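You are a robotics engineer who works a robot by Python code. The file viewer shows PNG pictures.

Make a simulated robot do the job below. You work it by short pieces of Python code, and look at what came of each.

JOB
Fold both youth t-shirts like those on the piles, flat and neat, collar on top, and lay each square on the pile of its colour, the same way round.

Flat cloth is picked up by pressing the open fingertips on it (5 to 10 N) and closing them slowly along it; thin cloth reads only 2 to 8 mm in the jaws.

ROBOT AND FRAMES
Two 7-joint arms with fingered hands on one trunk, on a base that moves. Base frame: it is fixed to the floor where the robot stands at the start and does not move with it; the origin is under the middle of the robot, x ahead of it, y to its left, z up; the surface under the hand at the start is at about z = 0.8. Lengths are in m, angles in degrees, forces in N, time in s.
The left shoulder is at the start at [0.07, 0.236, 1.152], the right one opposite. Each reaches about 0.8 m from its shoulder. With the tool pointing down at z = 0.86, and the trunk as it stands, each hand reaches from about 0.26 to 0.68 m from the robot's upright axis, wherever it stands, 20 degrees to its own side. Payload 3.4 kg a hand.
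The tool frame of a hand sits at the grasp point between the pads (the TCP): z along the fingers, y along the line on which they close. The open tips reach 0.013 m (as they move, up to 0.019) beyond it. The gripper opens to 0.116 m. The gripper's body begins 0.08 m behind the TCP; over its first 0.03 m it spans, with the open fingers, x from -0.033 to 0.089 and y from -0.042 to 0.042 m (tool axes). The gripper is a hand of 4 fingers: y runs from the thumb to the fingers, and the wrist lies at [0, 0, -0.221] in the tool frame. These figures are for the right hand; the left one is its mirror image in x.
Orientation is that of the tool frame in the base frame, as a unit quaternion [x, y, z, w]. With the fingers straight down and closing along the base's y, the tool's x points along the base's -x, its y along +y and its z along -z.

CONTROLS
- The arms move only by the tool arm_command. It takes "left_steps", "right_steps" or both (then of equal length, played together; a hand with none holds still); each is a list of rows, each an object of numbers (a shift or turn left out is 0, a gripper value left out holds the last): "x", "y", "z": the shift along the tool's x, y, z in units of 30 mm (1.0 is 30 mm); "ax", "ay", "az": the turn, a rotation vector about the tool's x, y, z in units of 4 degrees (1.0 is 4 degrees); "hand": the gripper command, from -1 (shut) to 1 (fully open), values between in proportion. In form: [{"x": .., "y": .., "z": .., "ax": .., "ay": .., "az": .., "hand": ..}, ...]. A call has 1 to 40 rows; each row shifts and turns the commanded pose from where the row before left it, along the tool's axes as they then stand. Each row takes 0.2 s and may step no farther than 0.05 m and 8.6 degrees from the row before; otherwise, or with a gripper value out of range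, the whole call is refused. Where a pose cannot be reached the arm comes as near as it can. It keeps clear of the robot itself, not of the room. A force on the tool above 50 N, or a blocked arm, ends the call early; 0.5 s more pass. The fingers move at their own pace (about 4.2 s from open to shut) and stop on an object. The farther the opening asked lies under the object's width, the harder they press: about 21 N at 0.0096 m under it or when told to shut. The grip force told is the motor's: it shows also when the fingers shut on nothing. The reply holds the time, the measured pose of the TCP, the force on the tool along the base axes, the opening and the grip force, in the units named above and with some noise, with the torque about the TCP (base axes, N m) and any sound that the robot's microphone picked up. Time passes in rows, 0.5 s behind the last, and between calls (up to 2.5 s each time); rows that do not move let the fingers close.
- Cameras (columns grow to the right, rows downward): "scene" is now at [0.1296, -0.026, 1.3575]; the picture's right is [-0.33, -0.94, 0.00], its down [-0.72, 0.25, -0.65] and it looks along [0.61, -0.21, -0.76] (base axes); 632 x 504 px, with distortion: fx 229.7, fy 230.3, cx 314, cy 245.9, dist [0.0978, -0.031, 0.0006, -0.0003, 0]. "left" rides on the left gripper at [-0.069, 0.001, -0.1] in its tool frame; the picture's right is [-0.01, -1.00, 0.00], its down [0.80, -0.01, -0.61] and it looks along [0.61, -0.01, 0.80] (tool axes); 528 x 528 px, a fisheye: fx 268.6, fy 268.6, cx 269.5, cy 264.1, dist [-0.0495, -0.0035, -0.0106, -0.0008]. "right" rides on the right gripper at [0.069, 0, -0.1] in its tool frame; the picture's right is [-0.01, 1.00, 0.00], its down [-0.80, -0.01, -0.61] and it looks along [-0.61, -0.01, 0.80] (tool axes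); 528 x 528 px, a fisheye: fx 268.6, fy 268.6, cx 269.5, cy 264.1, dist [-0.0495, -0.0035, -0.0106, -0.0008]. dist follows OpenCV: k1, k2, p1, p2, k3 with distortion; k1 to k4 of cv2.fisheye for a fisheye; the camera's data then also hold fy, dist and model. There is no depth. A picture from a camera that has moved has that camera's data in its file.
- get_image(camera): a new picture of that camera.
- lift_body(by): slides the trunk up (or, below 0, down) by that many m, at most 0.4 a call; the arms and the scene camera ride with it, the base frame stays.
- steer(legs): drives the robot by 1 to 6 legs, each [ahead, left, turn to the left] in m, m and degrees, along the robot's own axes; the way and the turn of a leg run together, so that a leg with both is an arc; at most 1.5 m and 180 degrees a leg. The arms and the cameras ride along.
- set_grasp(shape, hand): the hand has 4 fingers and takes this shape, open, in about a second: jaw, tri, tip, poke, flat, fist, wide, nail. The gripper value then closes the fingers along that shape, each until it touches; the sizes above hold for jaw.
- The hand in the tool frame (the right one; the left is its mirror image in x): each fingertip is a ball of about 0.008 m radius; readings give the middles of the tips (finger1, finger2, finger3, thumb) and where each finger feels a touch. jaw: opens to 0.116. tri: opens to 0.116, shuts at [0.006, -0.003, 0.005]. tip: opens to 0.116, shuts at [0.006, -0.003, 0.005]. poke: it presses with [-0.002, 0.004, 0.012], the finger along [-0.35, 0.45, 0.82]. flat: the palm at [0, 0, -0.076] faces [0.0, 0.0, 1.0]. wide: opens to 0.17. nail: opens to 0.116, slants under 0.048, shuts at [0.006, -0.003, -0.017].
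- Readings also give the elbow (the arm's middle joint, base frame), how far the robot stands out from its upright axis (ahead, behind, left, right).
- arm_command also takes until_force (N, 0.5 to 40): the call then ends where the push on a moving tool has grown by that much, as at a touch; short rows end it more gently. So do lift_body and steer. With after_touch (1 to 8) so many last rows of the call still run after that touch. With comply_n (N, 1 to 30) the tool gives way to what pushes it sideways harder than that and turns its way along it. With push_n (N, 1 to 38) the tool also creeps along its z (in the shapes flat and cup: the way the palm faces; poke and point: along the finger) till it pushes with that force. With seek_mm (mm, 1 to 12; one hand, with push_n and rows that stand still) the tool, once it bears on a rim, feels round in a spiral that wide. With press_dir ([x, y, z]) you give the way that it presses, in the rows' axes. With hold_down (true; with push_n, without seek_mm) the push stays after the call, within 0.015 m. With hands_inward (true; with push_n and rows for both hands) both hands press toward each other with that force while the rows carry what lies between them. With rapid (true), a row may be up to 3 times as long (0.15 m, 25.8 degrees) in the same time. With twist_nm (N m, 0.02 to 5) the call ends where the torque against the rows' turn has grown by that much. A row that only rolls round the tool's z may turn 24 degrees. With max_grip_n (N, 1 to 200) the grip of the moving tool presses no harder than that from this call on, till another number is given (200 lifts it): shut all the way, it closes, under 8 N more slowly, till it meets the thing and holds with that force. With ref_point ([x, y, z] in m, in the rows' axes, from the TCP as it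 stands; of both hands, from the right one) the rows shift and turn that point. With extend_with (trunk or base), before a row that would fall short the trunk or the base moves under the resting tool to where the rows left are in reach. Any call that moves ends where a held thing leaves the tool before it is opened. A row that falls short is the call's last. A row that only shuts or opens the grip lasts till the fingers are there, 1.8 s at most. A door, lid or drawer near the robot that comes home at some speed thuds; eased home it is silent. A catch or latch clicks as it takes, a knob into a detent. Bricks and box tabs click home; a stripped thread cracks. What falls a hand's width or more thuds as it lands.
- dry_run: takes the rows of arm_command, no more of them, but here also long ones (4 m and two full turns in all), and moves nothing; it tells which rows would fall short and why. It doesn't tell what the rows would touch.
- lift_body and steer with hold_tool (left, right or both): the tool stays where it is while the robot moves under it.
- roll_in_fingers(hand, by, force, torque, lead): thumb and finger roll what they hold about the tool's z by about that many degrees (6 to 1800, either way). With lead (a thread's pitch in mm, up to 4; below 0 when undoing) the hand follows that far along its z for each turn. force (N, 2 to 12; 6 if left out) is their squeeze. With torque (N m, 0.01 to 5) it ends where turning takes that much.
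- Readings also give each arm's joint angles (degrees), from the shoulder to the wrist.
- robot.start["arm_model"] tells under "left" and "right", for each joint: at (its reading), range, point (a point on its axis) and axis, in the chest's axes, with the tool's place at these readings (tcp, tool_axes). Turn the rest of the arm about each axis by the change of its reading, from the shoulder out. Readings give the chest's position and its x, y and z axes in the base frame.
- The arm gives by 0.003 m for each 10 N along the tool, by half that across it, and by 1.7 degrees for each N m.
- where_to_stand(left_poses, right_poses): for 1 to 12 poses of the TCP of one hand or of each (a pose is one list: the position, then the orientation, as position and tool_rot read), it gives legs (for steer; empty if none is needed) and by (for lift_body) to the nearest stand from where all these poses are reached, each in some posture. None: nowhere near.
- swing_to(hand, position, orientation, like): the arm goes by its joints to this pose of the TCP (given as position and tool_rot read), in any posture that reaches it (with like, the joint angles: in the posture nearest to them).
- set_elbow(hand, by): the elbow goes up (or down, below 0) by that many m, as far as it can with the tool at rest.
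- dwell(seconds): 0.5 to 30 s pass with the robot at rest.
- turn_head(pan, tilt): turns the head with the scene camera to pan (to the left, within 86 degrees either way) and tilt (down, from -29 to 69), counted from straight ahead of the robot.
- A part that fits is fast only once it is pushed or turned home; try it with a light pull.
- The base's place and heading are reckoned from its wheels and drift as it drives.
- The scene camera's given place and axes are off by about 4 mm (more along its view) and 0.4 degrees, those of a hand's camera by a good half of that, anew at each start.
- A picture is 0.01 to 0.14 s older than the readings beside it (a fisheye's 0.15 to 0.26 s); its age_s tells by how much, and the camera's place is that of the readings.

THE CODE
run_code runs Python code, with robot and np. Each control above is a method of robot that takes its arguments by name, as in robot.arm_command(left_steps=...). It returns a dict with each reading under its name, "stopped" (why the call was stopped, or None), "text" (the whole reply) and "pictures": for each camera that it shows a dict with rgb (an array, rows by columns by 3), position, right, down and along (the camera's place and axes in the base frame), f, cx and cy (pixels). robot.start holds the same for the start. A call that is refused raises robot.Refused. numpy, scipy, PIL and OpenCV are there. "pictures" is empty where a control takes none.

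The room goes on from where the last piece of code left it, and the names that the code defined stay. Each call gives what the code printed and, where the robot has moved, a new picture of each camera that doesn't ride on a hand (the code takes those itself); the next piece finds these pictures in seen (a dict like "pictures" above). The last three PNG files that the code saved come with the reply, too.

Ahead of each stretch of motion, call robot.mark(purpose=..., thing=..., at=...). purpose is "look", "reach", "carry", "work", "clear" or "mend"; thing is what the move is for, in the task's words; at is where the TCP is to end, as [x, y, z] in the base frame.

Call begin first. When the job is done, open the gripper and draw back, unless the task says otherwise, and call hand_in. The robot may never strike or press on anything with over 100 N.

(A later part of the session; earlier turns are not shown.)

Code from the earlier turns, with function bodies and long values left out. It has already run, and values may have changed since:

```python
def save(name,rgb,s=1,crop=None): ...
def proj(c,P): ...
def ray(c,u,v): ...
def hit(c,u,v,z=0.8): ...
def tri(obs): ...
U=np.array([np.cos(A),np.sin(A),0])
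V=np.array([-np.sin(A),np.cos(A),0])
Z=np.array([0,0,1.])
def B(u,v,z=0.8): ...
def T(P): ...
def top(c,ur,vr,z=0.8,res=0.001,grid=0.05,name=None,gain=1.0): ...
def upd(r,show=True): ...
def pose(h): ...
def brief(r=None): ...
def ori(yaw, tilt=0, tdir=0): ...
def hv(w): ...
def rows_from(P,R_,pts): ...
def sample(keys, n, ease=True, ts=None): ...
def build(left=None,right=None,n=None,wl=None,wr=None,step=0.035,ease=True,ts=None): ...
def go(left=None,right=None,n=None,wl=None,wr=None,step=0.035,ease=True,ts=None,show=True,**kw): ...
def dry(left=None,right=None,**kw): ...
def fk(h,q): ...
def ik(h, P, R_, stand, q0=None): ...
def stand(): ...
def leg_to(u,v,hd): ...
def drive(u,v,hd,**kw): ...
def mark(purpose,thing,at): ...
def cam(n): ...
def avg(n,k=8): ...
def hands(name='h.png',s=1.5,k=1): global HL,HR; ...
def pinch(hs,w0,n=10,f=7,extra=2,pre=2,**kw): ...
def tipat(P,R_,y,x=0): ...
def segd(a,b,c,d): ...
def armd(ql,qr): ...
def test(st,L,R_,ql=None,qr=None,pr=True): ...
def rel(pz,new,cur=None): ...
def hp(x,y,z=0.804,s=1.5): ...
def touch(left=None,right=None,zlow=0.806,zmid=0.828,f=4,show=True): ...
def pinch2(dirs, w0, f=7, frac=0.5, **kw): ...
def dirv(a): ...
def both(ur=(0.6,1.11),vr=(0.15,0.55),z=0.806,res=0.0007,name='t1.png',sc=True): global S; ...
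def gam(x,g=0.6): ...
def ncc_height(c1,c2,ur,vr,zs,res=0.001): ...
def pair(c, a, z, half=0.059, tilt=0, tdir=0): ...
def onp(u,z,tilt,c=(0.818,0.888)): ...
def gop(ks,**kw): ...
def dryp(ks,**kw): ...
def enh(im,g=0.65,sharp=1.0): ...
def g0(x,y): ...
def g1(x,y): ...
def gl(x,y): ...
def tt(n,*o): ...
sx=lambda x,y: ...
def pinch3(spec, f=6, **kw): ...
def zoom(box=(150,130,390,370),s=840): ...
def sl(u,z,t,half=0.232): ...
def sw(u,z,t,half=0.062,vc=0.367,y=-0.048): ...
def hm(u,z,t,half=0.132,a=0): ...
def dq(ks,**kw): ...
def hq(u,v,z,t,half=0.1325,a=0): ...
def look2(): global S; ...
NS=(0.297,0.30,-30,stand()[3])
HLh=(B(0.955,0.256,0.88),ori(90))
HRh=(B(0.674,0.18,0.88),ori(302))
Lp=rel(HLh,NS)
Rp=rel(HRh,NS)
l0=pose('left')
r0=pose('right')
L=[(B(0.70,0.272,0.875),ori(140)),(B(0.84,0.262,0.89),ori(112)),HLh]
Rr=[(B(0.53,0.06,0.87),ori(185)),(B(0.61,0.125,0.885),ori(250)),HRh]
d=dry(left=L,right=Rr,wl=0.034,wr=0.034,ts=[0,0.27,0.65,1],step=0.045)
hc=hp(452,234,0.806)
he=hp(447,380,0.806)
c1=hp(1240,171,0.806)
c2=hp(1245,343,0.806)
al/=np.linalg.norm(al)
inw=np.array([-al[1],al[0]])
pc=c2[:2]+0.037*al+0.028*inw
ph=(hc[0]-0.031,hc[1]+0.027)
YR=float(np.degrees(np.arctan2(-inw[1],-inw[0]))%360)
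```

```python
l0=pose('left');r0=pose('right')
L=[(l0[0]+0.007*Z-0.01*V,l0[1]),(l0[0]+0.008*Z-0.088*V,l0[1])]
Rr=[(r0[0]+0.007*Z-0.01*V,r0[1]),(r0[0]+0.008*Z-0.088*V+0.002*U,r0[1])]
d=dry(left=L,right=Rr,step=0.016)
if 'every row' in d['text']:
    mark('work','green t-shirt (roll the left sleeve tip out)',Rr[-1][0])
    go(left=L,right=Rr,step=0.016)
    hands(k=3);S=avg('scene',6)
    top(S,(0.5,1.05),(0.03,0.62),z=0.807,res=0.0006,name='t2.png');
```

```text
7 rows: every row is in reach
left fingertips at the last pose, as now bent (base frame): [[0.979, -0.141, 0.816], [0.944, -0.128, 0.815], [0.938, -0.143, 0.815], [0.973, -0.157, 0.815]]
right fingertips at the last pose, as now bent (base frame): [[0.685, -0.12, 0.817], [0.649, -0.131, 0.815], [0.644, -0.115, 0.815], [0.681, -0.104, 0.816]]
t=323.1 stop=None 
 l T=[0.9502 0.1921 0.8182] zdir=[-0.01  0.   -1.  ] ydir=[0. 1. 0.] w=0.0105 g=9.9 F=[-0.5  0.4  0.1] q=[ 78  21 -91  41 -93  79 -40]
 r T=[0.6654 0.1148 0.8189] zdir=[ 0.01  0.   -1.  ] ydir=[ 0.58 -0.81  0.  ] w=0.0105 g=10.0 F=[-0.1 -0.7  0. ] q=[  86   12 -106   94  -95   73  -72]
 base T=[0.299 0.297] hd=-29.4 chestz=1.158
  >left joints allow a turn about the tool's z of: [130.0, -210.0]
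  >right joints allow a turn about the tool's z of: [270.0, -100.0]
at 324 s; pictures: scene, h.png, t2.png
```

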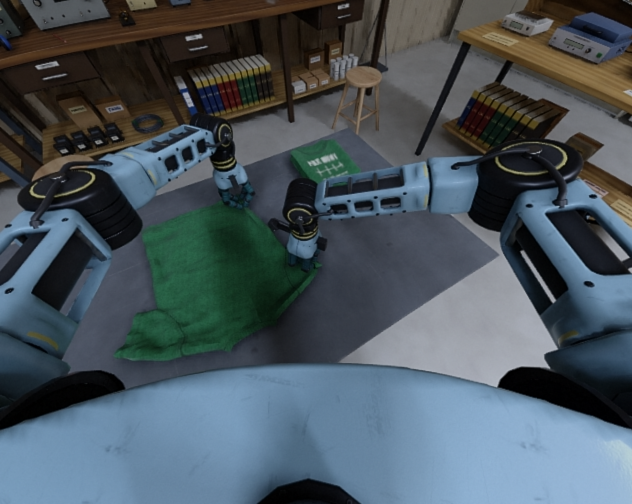

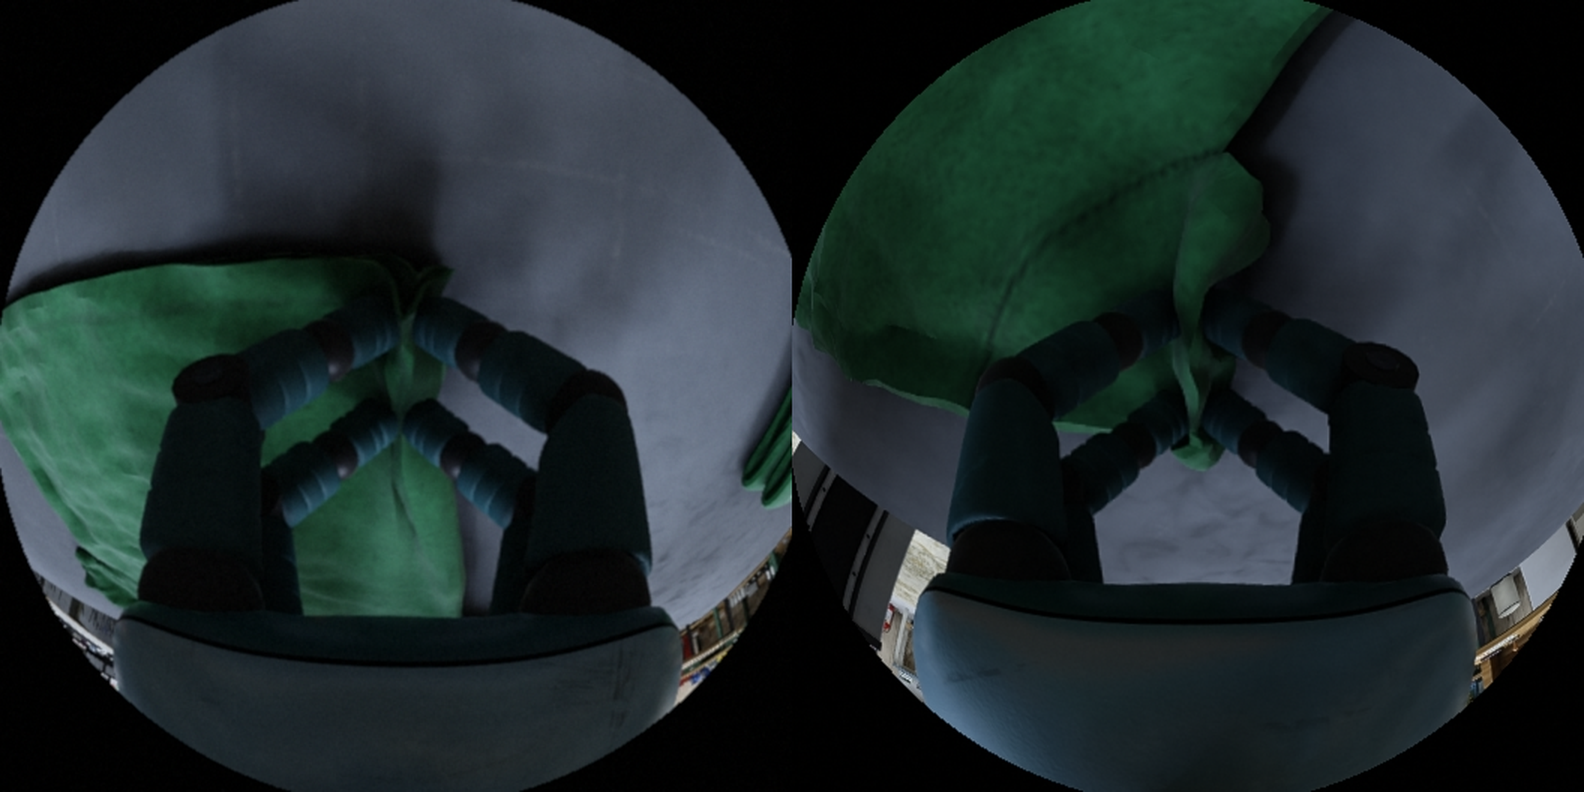

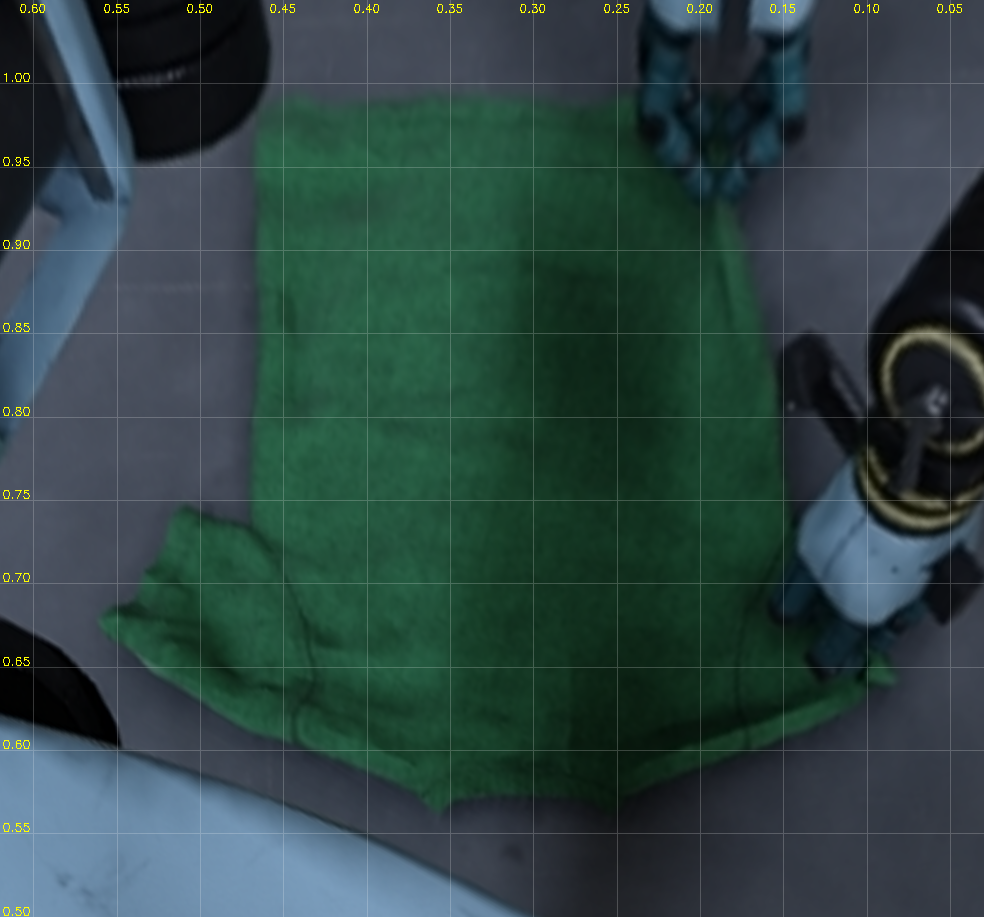

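```python
kl=[(B(0.950,0.197,0.834),ori(90,6,270)),(B(0.950,0.216,0.848),ori(90,20,270)),(B(0.950,0.235,0.843),ori(90,32,270)),(B(0.950,0.228,0.831),ori(90,38,270))]
kr=[(B(0.667,0.137,0.862),ori(294)),(B(0.667,0.210,0.898),ori(272)),(B(0.666,0.273,0.876),ori(249,3,70)),(B(0.664,0.299,0.838),ori(236,6,56))]
ts=[0,1,2,3,4]
d=dry(left=kl,right=kr,n=20,ts=ts)
if 'every row' in d['text']:
    mark('work','green t-shirt (fold the right side in)',kr[-1][0])
    go(left=kl,right=kr,n=20,ts=ts)
    hands(k=3);both((0.53,1.03),(0.13,0.58),z=0.807,res=0.0007)
```

```text
20 rows: every row is in reach
left fingertips at the last pose, as now bent (base frame): [[0.99, -0.11, 0.826], [0.954, -0.097, 0.824], [0.95, -0.109, 0.834], [0.984, -0.123, 0.836]]
right fingertips at the last pose, as now bent (base frame): [[0.731, 0.037, 0.834], [0.708, 0.067, 0.833], [0.722, 0.077, 0.835], [0.746, 0.047, 0.835]]
t=330.8 stop=None 
 l T=[0.9498 0.229  0.831 ] zdir=[ 0.   -0.61 -0.79] ydir=[-0.    0.79 -0.61] w=0.0103 g=9.6 F=[0.2 0.4 1.5] q=[ 62  52 -74  71 -72  53 -57]
 r T=[0.664  0.2994 0.8369] zdir=[ 0.06  0.08 -0.99] ydir=[-0.56 -0.82 -0.1 ] w=0.0103 g=9.9 F=[-0.5 -0.8  0.9] q=[  84  -14 -103   83  -96   72   13]
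 base T=[0.299 0.297] hd=-29.4 chestz=1.158
  >left joints allow a turn about the tool's z of: [110.0, -260.0]
  >right joints allow a turn about the tool's z of: [160.0, -180.0]
at 331 s; pictures: scene, h.png, t1.png
```

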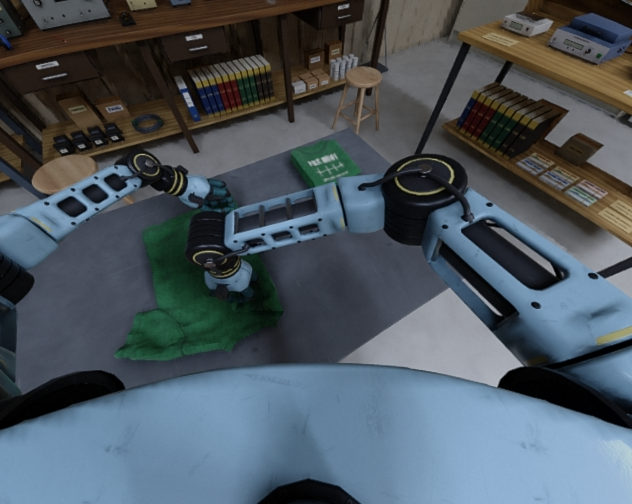

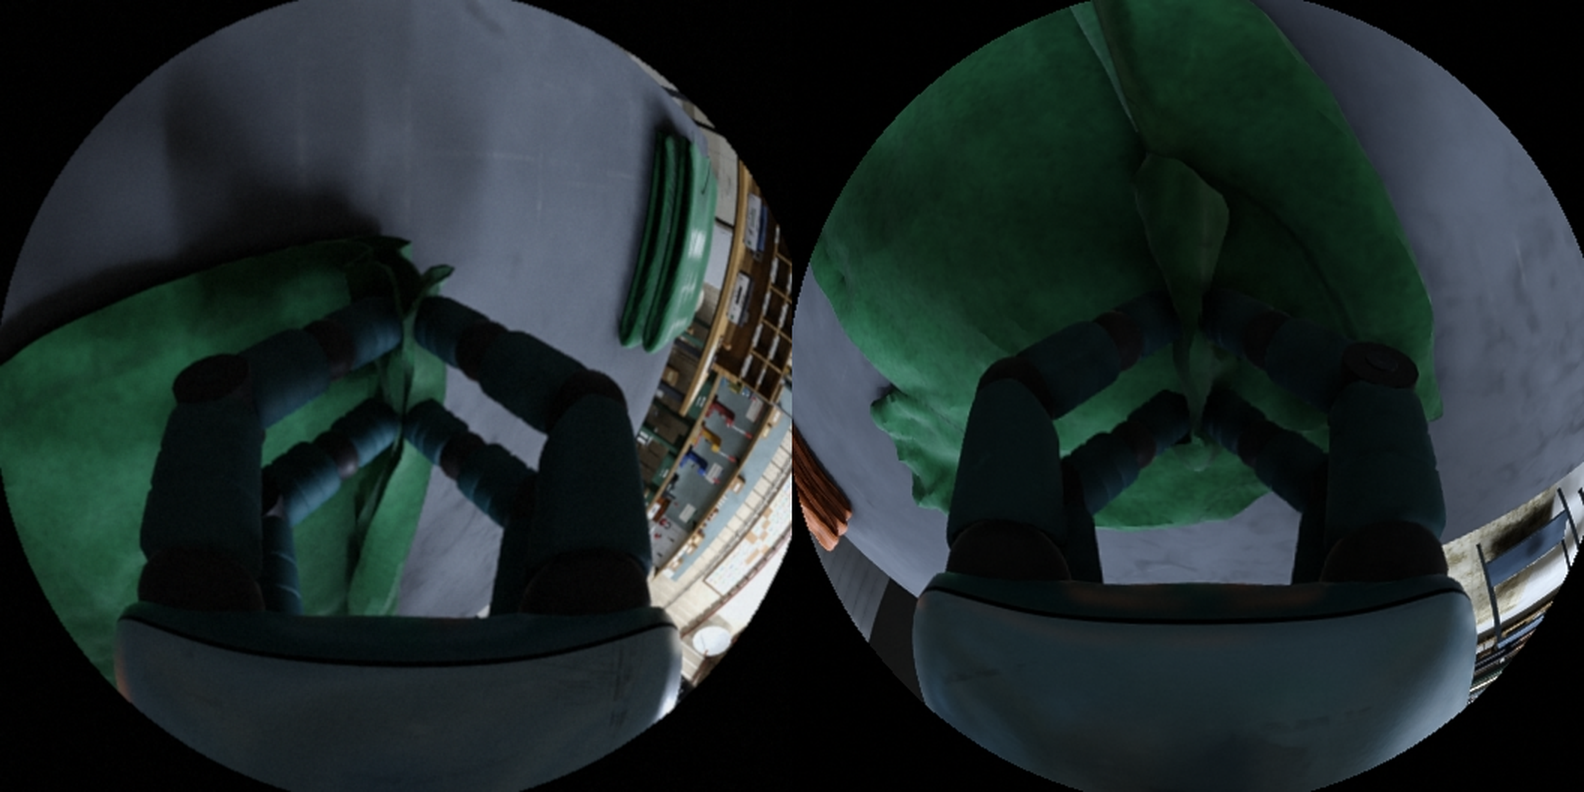

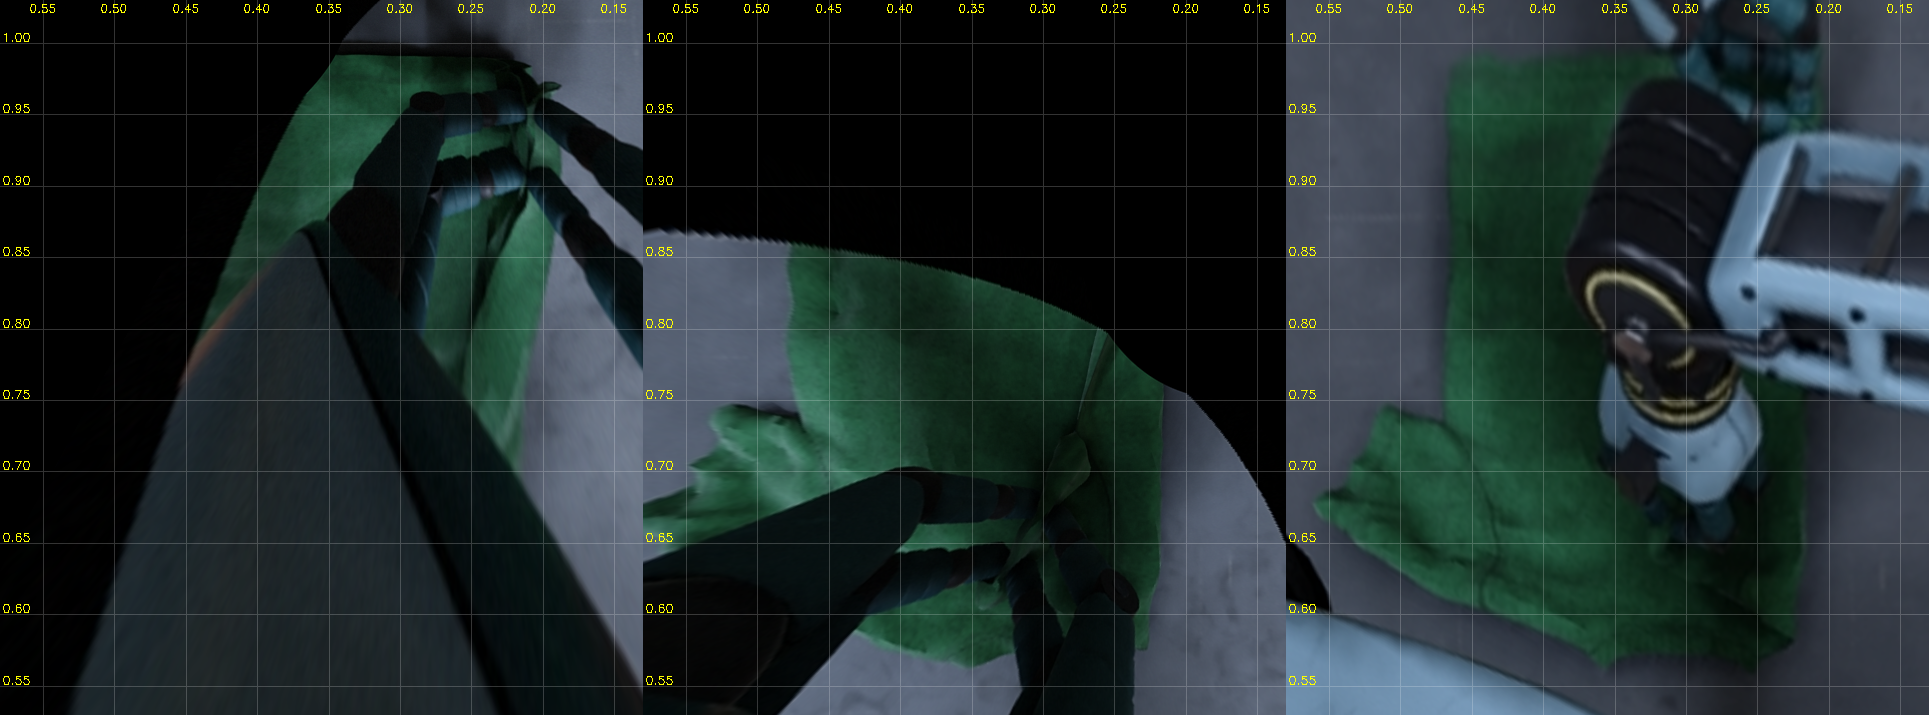

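```python
mark('work','green t-shirt (set the right fold and let go)',B(0.69,0.345,0.84))
r=go(left=[(B(0.950,0.248,0.829),ori(90,40,270))],right=[(B(0.664,0.302,0.832),ori(236,6,56))],n=3,show=False);print(r['stopped'])
dr=dirv(56);p0=B(0.664,0.302,0)-0.008*dr
kr=[tipat(p0+0.826*Z,ori(236,9,56),0.023),tipat(p0+0.02*dr+0.825*Z,ori(236,15,56),0.023),tipat(p0+0.048*dr+0.824*Z,ori(236,22,56),0.023)]
kl=[(B(0.950,0.258,0.838),ori(90,40,270)),(B(0.950,0.276,0.848),ori(90,36,270)),(B(0.950,0.285,0.868),ori(90,25,270))]
ts=[0,6,9,13]
d=dry(left=kl,right=kr,n=13,ts=ts,ease=False)
if 'every row' in d['text']:
    go(left=kl,right=kr,n=13,ts=ts,ease=False,wl=0.03,wr=0.03)
    hands(k=3);both((0.53,1.03),(0.13,0.58),z=0.81,res=0.0007);zoom((100,60,440,400))
```

```text
None
13 rows: every row is in reach
left fingertips at the last pose, as now bent (base frame): [[1.01, -0.056, 0.864], [0.974, -0.042, 0.862], [0.969, -0.056, 0.869], [1.003, -0.07, 0.87]]
right fingertips at the last pose, as now bent (base frame): [[0.781, 0.075, 0.833], [0.758, 0.105, 0.831], [0.771, 0.115, 0.838], [0.793, 0.085, 0.838]]
t=334.9 stop=None 
 l T=[0.9498 0.2848 0.8676] zdir=[ 0.   -0.43 -0.9 ] ydir=[-0.    0.9  -0.43] w=0.0292 g=0.0 F=[0.4 0.6 0.4] q=[ 70  58 -76  77 -81  66 -47]
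 r T=[0.6972 0.3508 0.8373] zdir=[ 0.21  0.31 -0.93] ydir=[-0.52 -0.77 -0.37] w=0.0300 g=0.1 F=[-1.1 -0.9  0.8] q=[  80  -14 -103   81 -103   57   14]
 base T=[0.299 0.297] hd=-29.4 chestz=1.158
  >left joints allow a turn about the tool's z of: [120.0, -220.0]
  >right joints allow a turn about the tool's z of: [170.0, -180.0]
at 335 s; pictures: scene, h.png, t1.png, a.png
```

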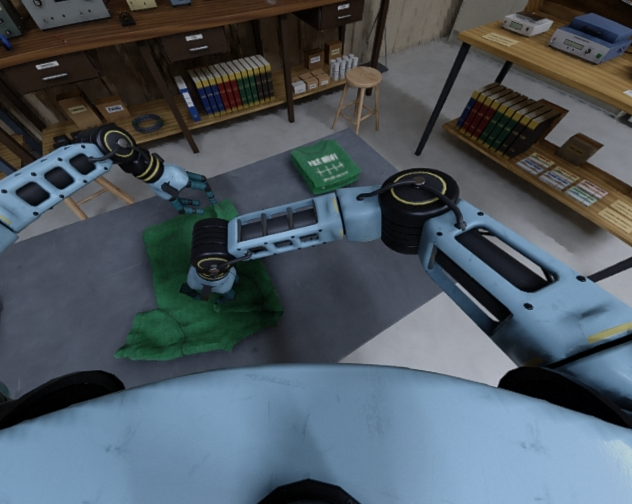

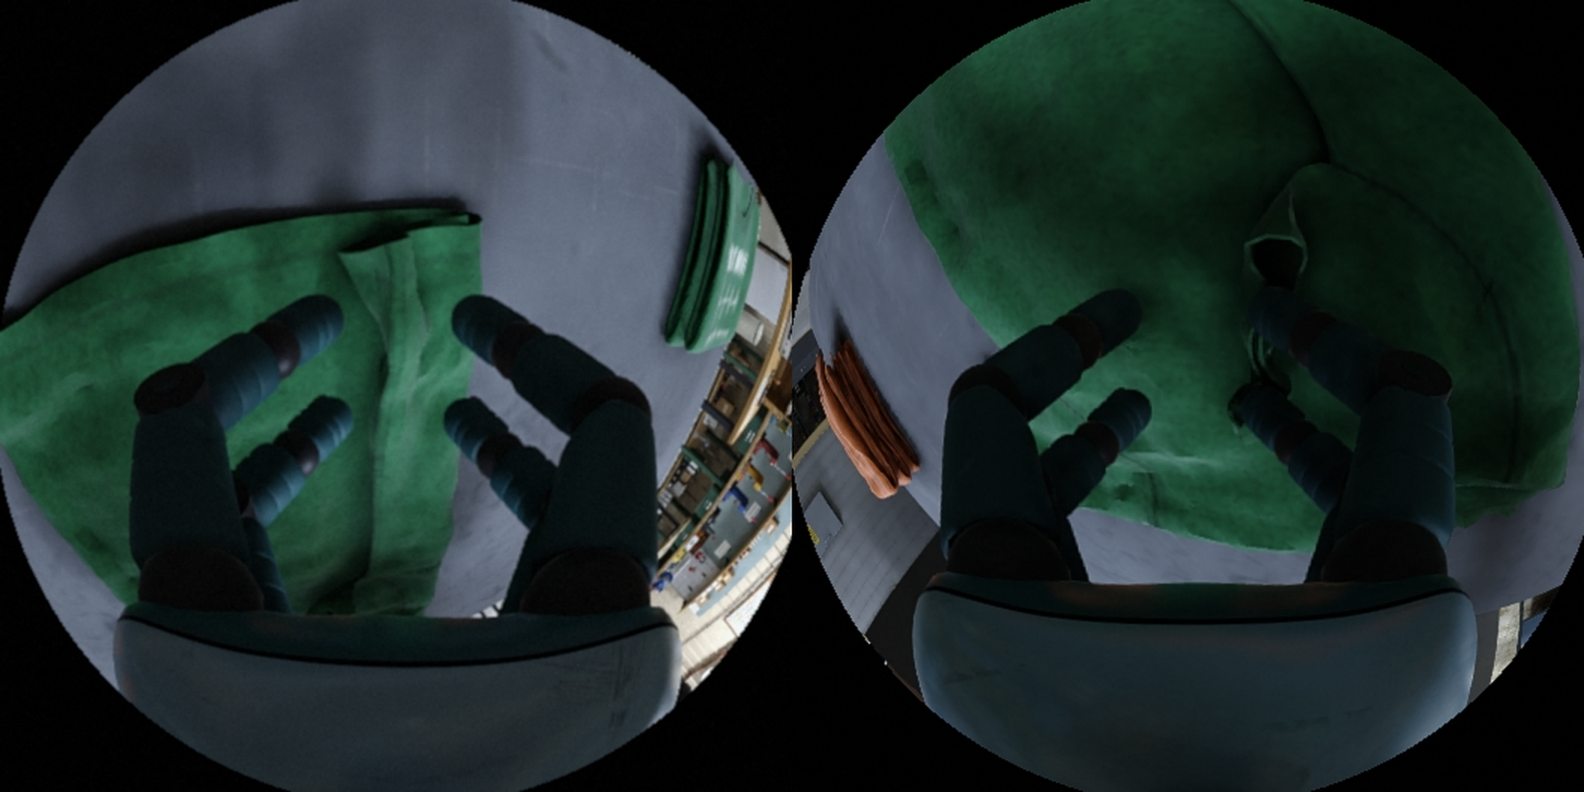

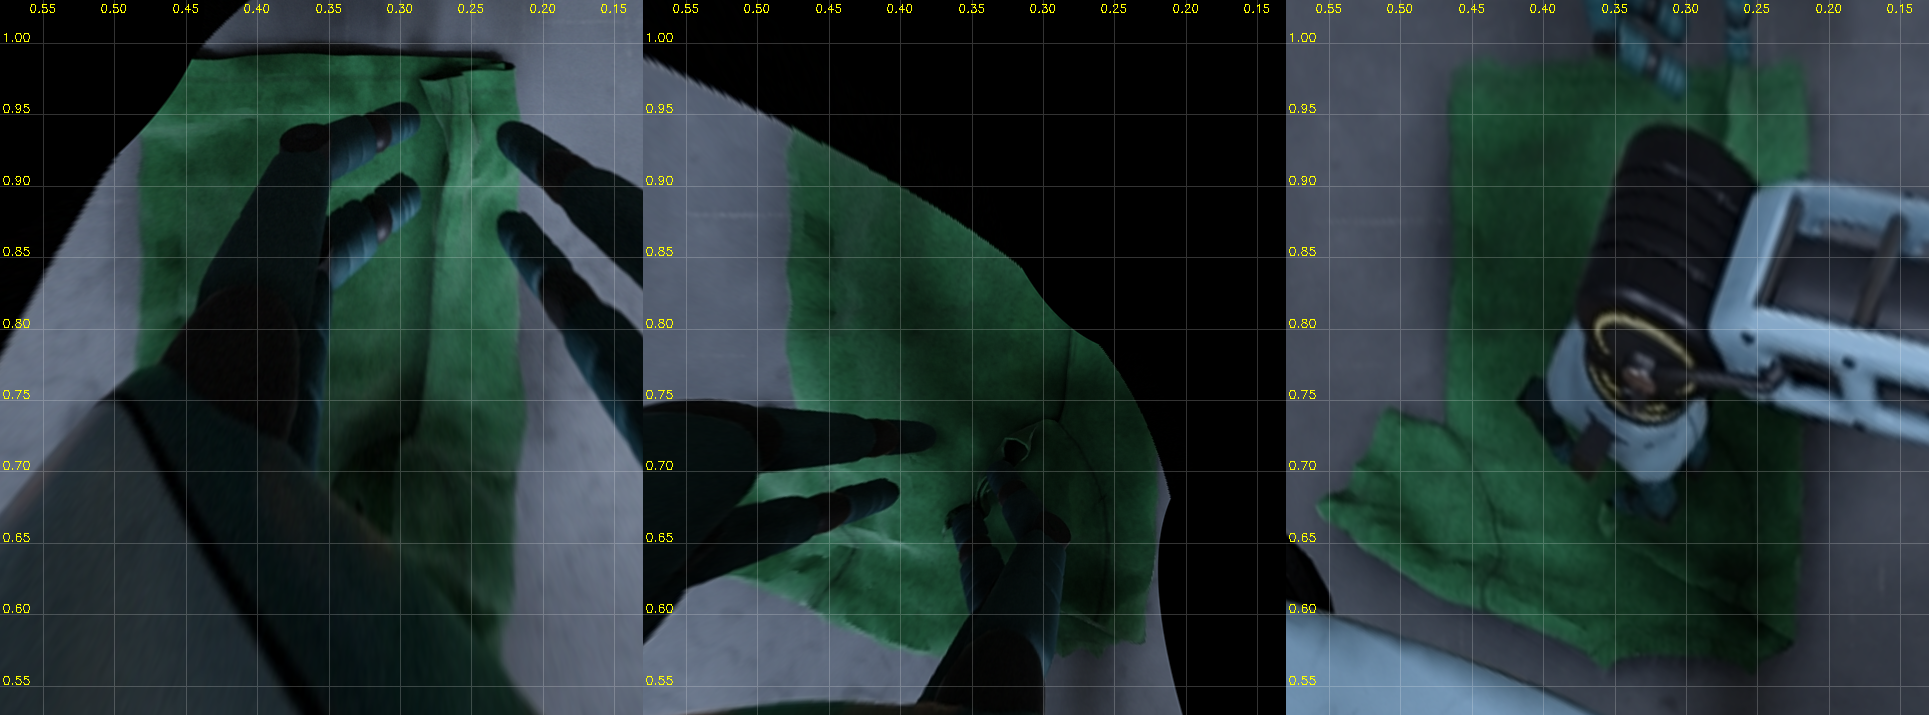

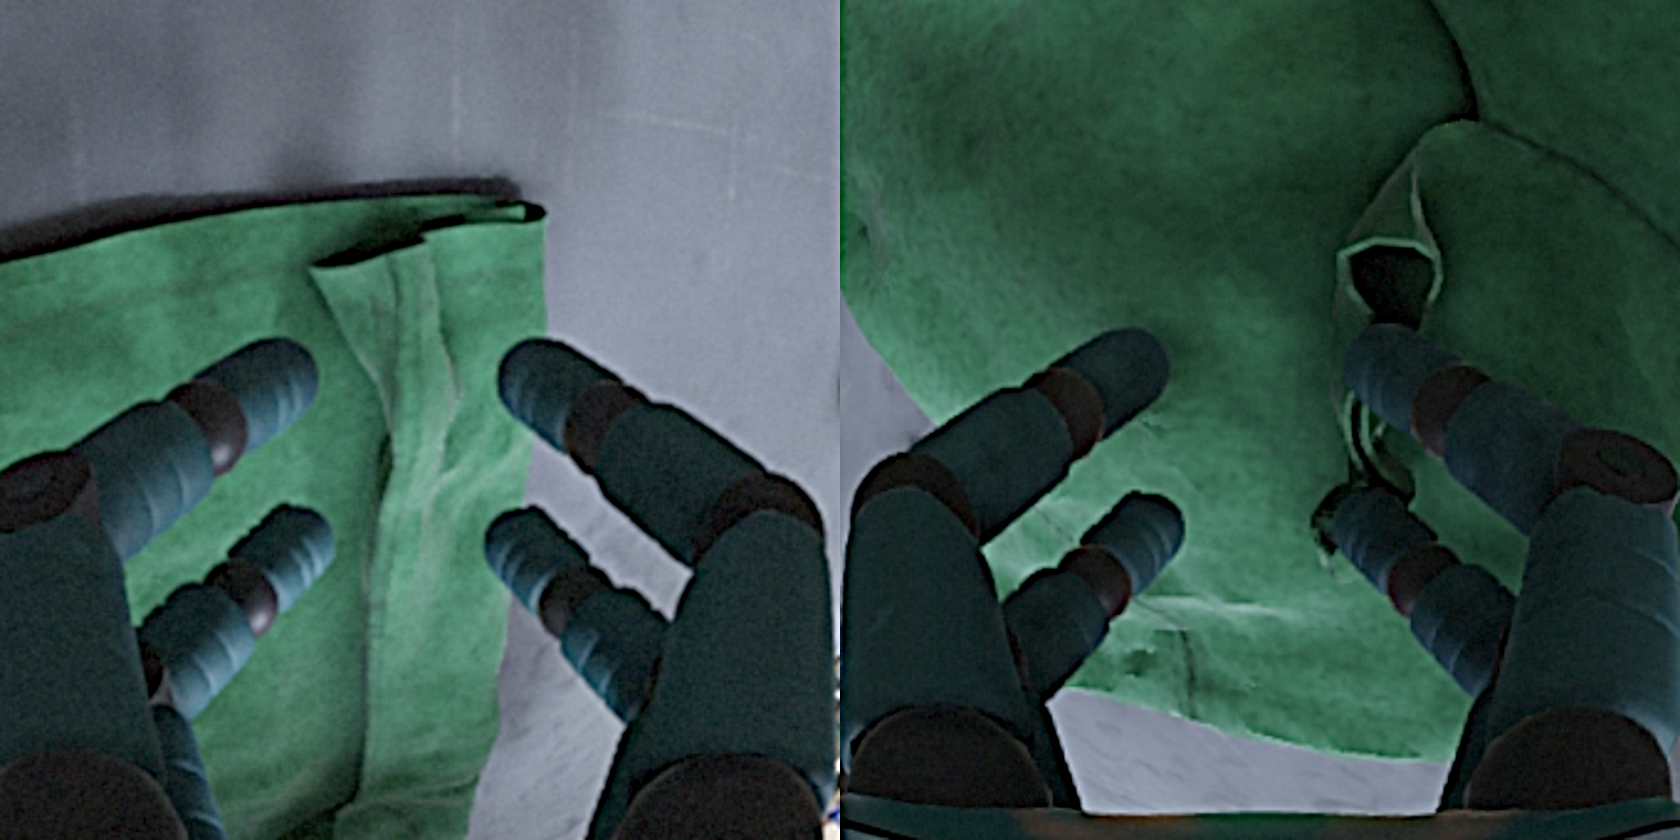

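```python
kr=[tipat(p0+0.072*dr+0.8225*Z,ori(236,26,56),0.023),tipat(p0+0.082*dr+0.84*Z,ori(236,26,56),0.023),tipat(p0+0.075*dr+0.875*Z,ori(236,20,56),0.023)]
d=dry(right=kr,n=9,ts=[0,4,6.5,9])
if 'every row' in d['text']:
    go(right=kr,n=9,ts=[0,4,6.5,9])
    hands(k=3);both((0.53,1.03),(0.13,0.58),z=0.81,res=0.0007);zoom((100,60,440,400))
```

```text
9 rows: every row is in reach
right fingertips at the last pose, as now bent (base frame): [[0.792, 0.083, 0.876], [0.77, 0.114, 0.875], [0.805, 0.14, 0.891], [0.827, 0.11, 0.891]]
t=337.2 stop=None 
 l T=[0.95   0.2848 0.8677] zdir=[ 0.   -0.43 -0.9 ] ydir=[-0.    0.9  -0.43] w=0.0292 g=0.0 F=[0.5 0.3 0.3] q=[ 70  58 -76  77 -81  66 -47]
 r T=[0.712  0.3745 0.8878] zdir=[ 0.2   0.28 -0.94] ydir=[-0.53 -0.78 -0.35] w=0.0300 g=0.0 F=[-0.5 -0.5 -0.3] q=[ 84 -21 -97  74 -98  64  11]
 base T=[0.299 0.297] hd=-29.4 chestz=1.158
  >right joints allow a turn about the tool's z of: [160.0, -180.0]
at 337 s; pictures: scene, h.png, t1.png, a.png
```

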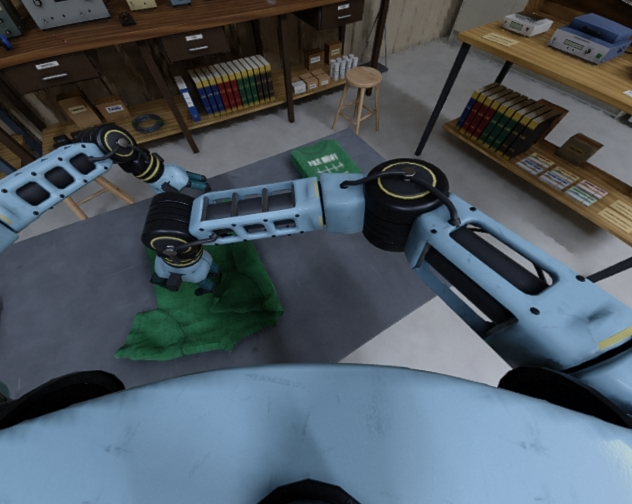

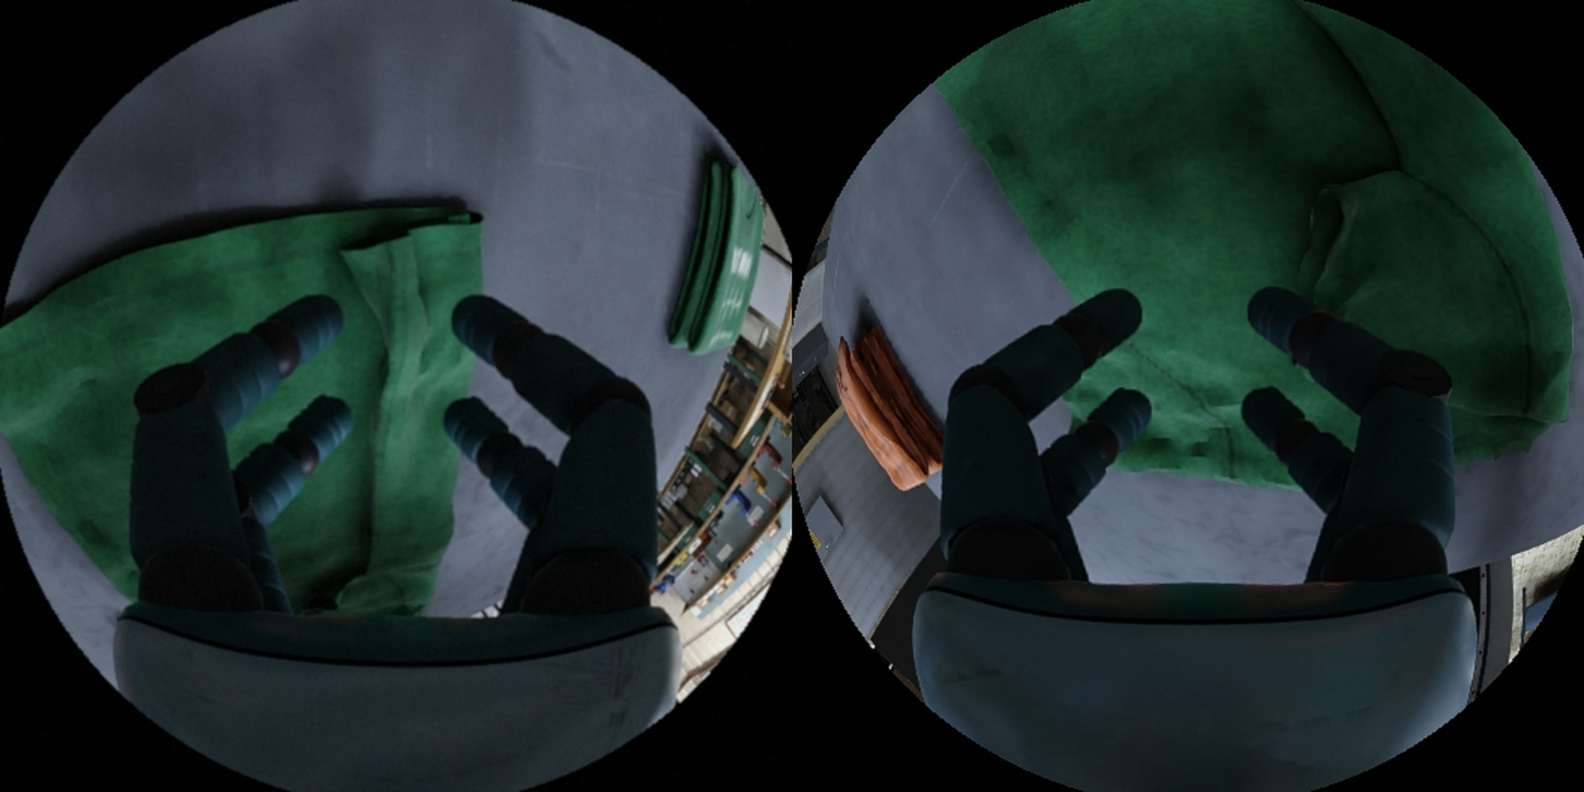

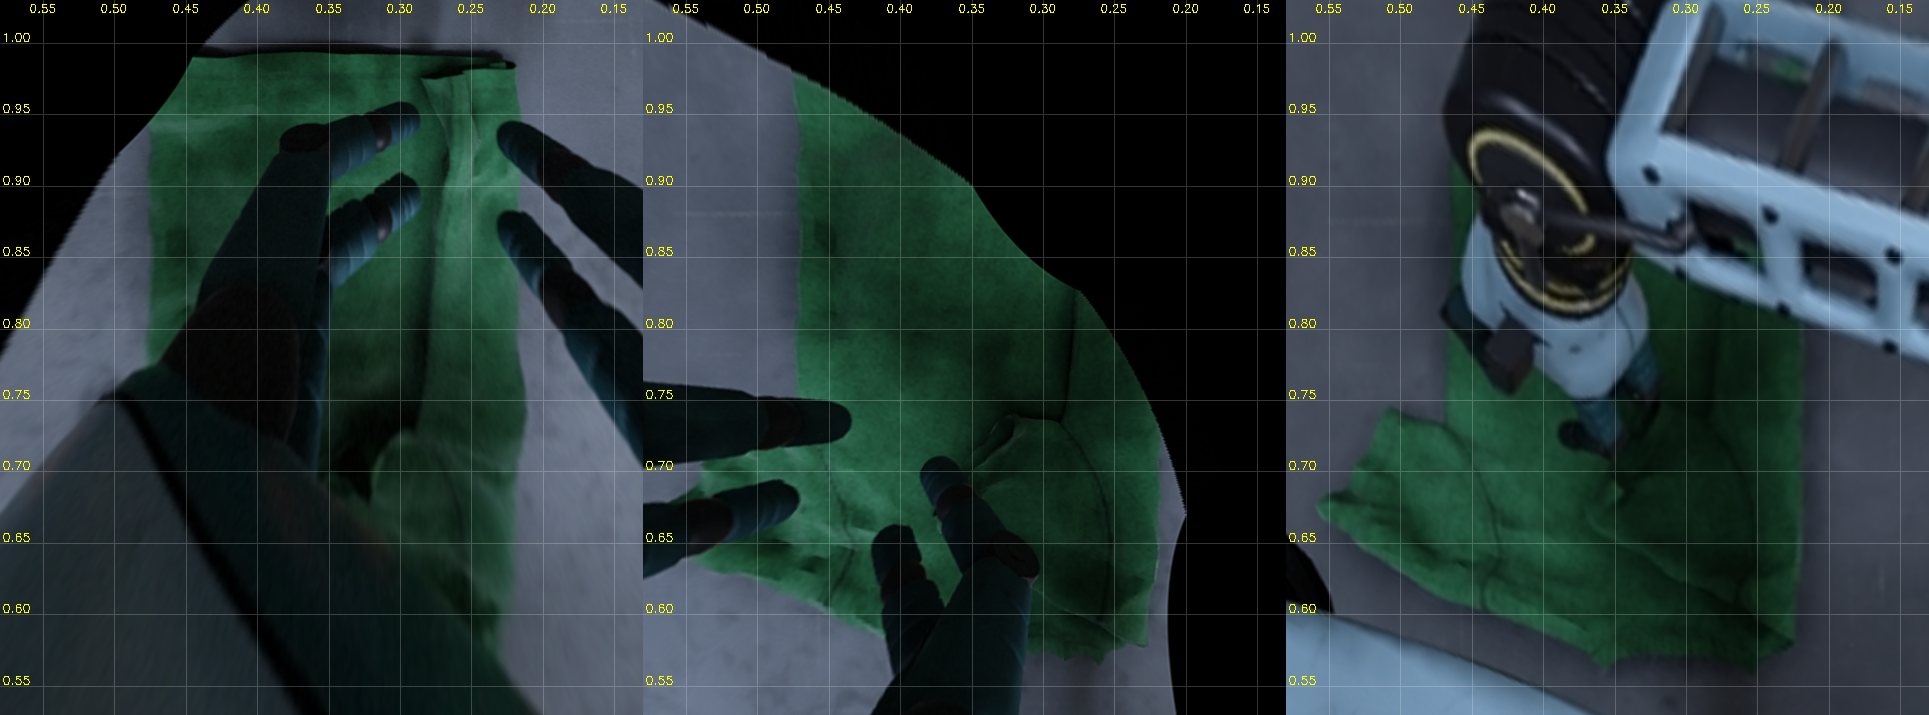

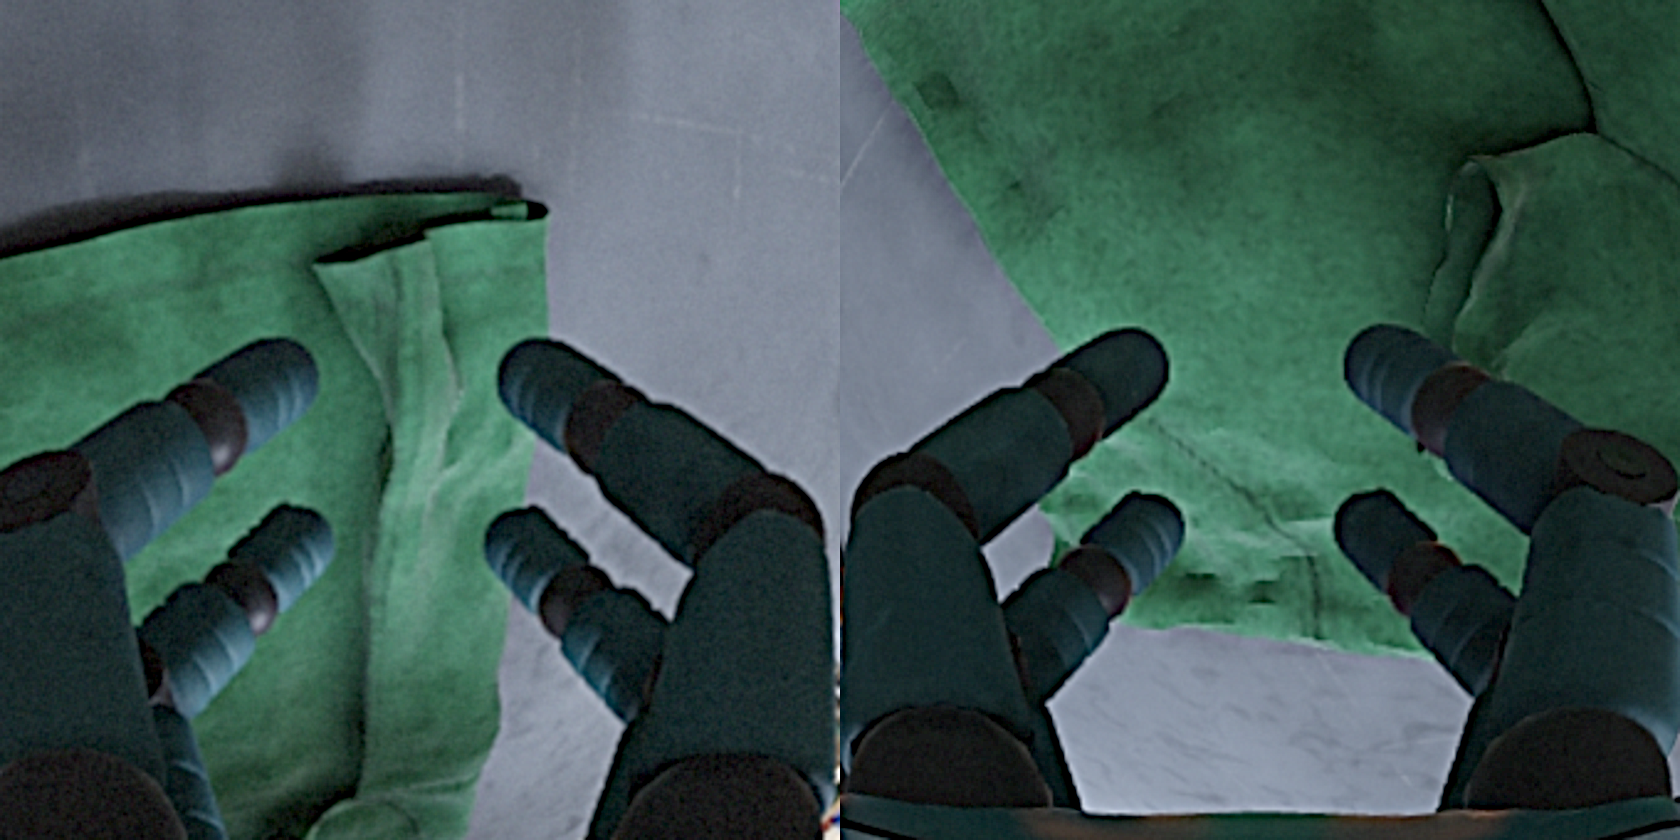

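```python
new=(0.297,0.33,30,stand()[3])
tl=(B(0.689,0.516,0.885),ori(55));tr=(B(0.954,0.44,0.885),ori(270))
al,ar=rel(tl,new),rel(tr,new);print(T(al[0]),T(ar[0]))
kl=[(B(0.84,0.21,0.90),ori(47,5,270)),al];kr=[(B(0.68,0.09,0.905),ori(224,5,56)),ar]
d=dry(left=kl,right=kr,step=0.048,ts=[0,0.5,1])
print(test(new,[tl,(B(0.689,0.516,0.815),ori(55)),(B(0.68,0.31,0.835),ori(125,6,305)),tipat(B(0.72,0.26,0.83),ori(125,26,305),0.023)],[tr,(B(0.954,0.44,0.815),ori(270)),(B(0.954,0.38,0.83),ori(270,38,90)),(B(0.954,0.33,0.868),ori(270,25,90))]))
if 'every row' in d['text']:
    mark('reach','green t-shirt left cuff and hem corner',B(0.689,0.516,0.815))
    r=go(left=kl,right=kr,step=0.048,ts=[0,0.5,1],wl=0.034,wr=0.034)
    if r['stopped'] is None:
        drive(*new[:3])
        hands(k=4);both((0.53,1.03),(0.15,0.62),z=0.807,res=0.00075)
```

```text
[0.65866173 0.05442776 0.885     ] [ 0.72814132 -0.21235603  0.885     ]
16 rows: every row is in reach
left fingertips at the last pose, as now bent (base frame): [[0.651, -0.198, 0.879], [0.667, -0.164, 0.879], [0.625, -0.145, 0.879], [0.61, -0.178, 0.878]]
right fingertips at the last pose, as now bent (base frame): [[0.594, -0.47, 0.88], [0.587, -0.432, 0.879], [0.632, -0.424, 0.879], [0.639, -0.46, 0.879]]
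[ 84.  10. -93.  87. -95.  86. -77.] 0.0 [ 86.  22. -94.  42. -88.  84. -40.] 0.0 0.241
[  78.    8.  -98.   83. -101.   79.  -79.] 0.0 [ 79.  17. -95.  32. -89.  77. -44.] 0.0 0.232
[  70.  -19.  -92.   71. -109.   82.    7.] 0.0 [ 63.  54. -77.  67. -67.  53. -62.] 0.0 0.238
[  66.  -21.  -90.   67. -116.   63.    4.] 1.6 [ 72.  59. -81.  74. -78.  65. -51.] 0.0 0.24
(np.float64(1.6), np.float64(0.232), 32)
t=341.9 stop=None 
 l T=[0.658  0.0547 0.8832] zdir=[ 0.    0.01 -1.  ] ydir=[ 1.   -0.08  0.  ] w=0.0329 g=0.0 F=[-0.1  0.2  0.1] q=[ 82  10 -90  88 -98  89 -76]
 r T=[ 0.7284 -0.213   0.8838] zdir=[ 0.  0. -1.] ydir=[-0.86 -0.51 -0.  ] w=0.0338 g=0.0 F=[ 0.  -0.9 -0.4] q=[ 87  23 -97  44 -86  83 -39]
 base T=[0.299 0.297] hd=-29.4 chestz=1.158
  >left joints allow a turn about the tool's z of: [90.0, -250.0]
  >right joints allow a turn about the tool's z of: [210.0, -130.0]
t=345.1 stop=None 
 l T=[0.6933 0.5153 0.8835] zdir=[-0.    0.01 -1.  ] ydir=[0.58 0.81 0.  ] w=0.0329 g=0.1 F=[-0.5 -0.1 -0.1] q=[ 82  10 -90  88 -98  89 -76]
 r T=[0.9581 0.4369 0.8842] zdir=[-0.  0. -1.] ydir=[-0.01 -1.   -0.  ] w=0.0338 g=0.1 F=[ 0.5 -0.1  0.2] q=[ 87  23 -97  45 -86  83 -39]
 base T=[0.298 0.33 ] hd=29.2 chestz=1.158
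at 345 s; pictures: scene, h.png, t1.png
```

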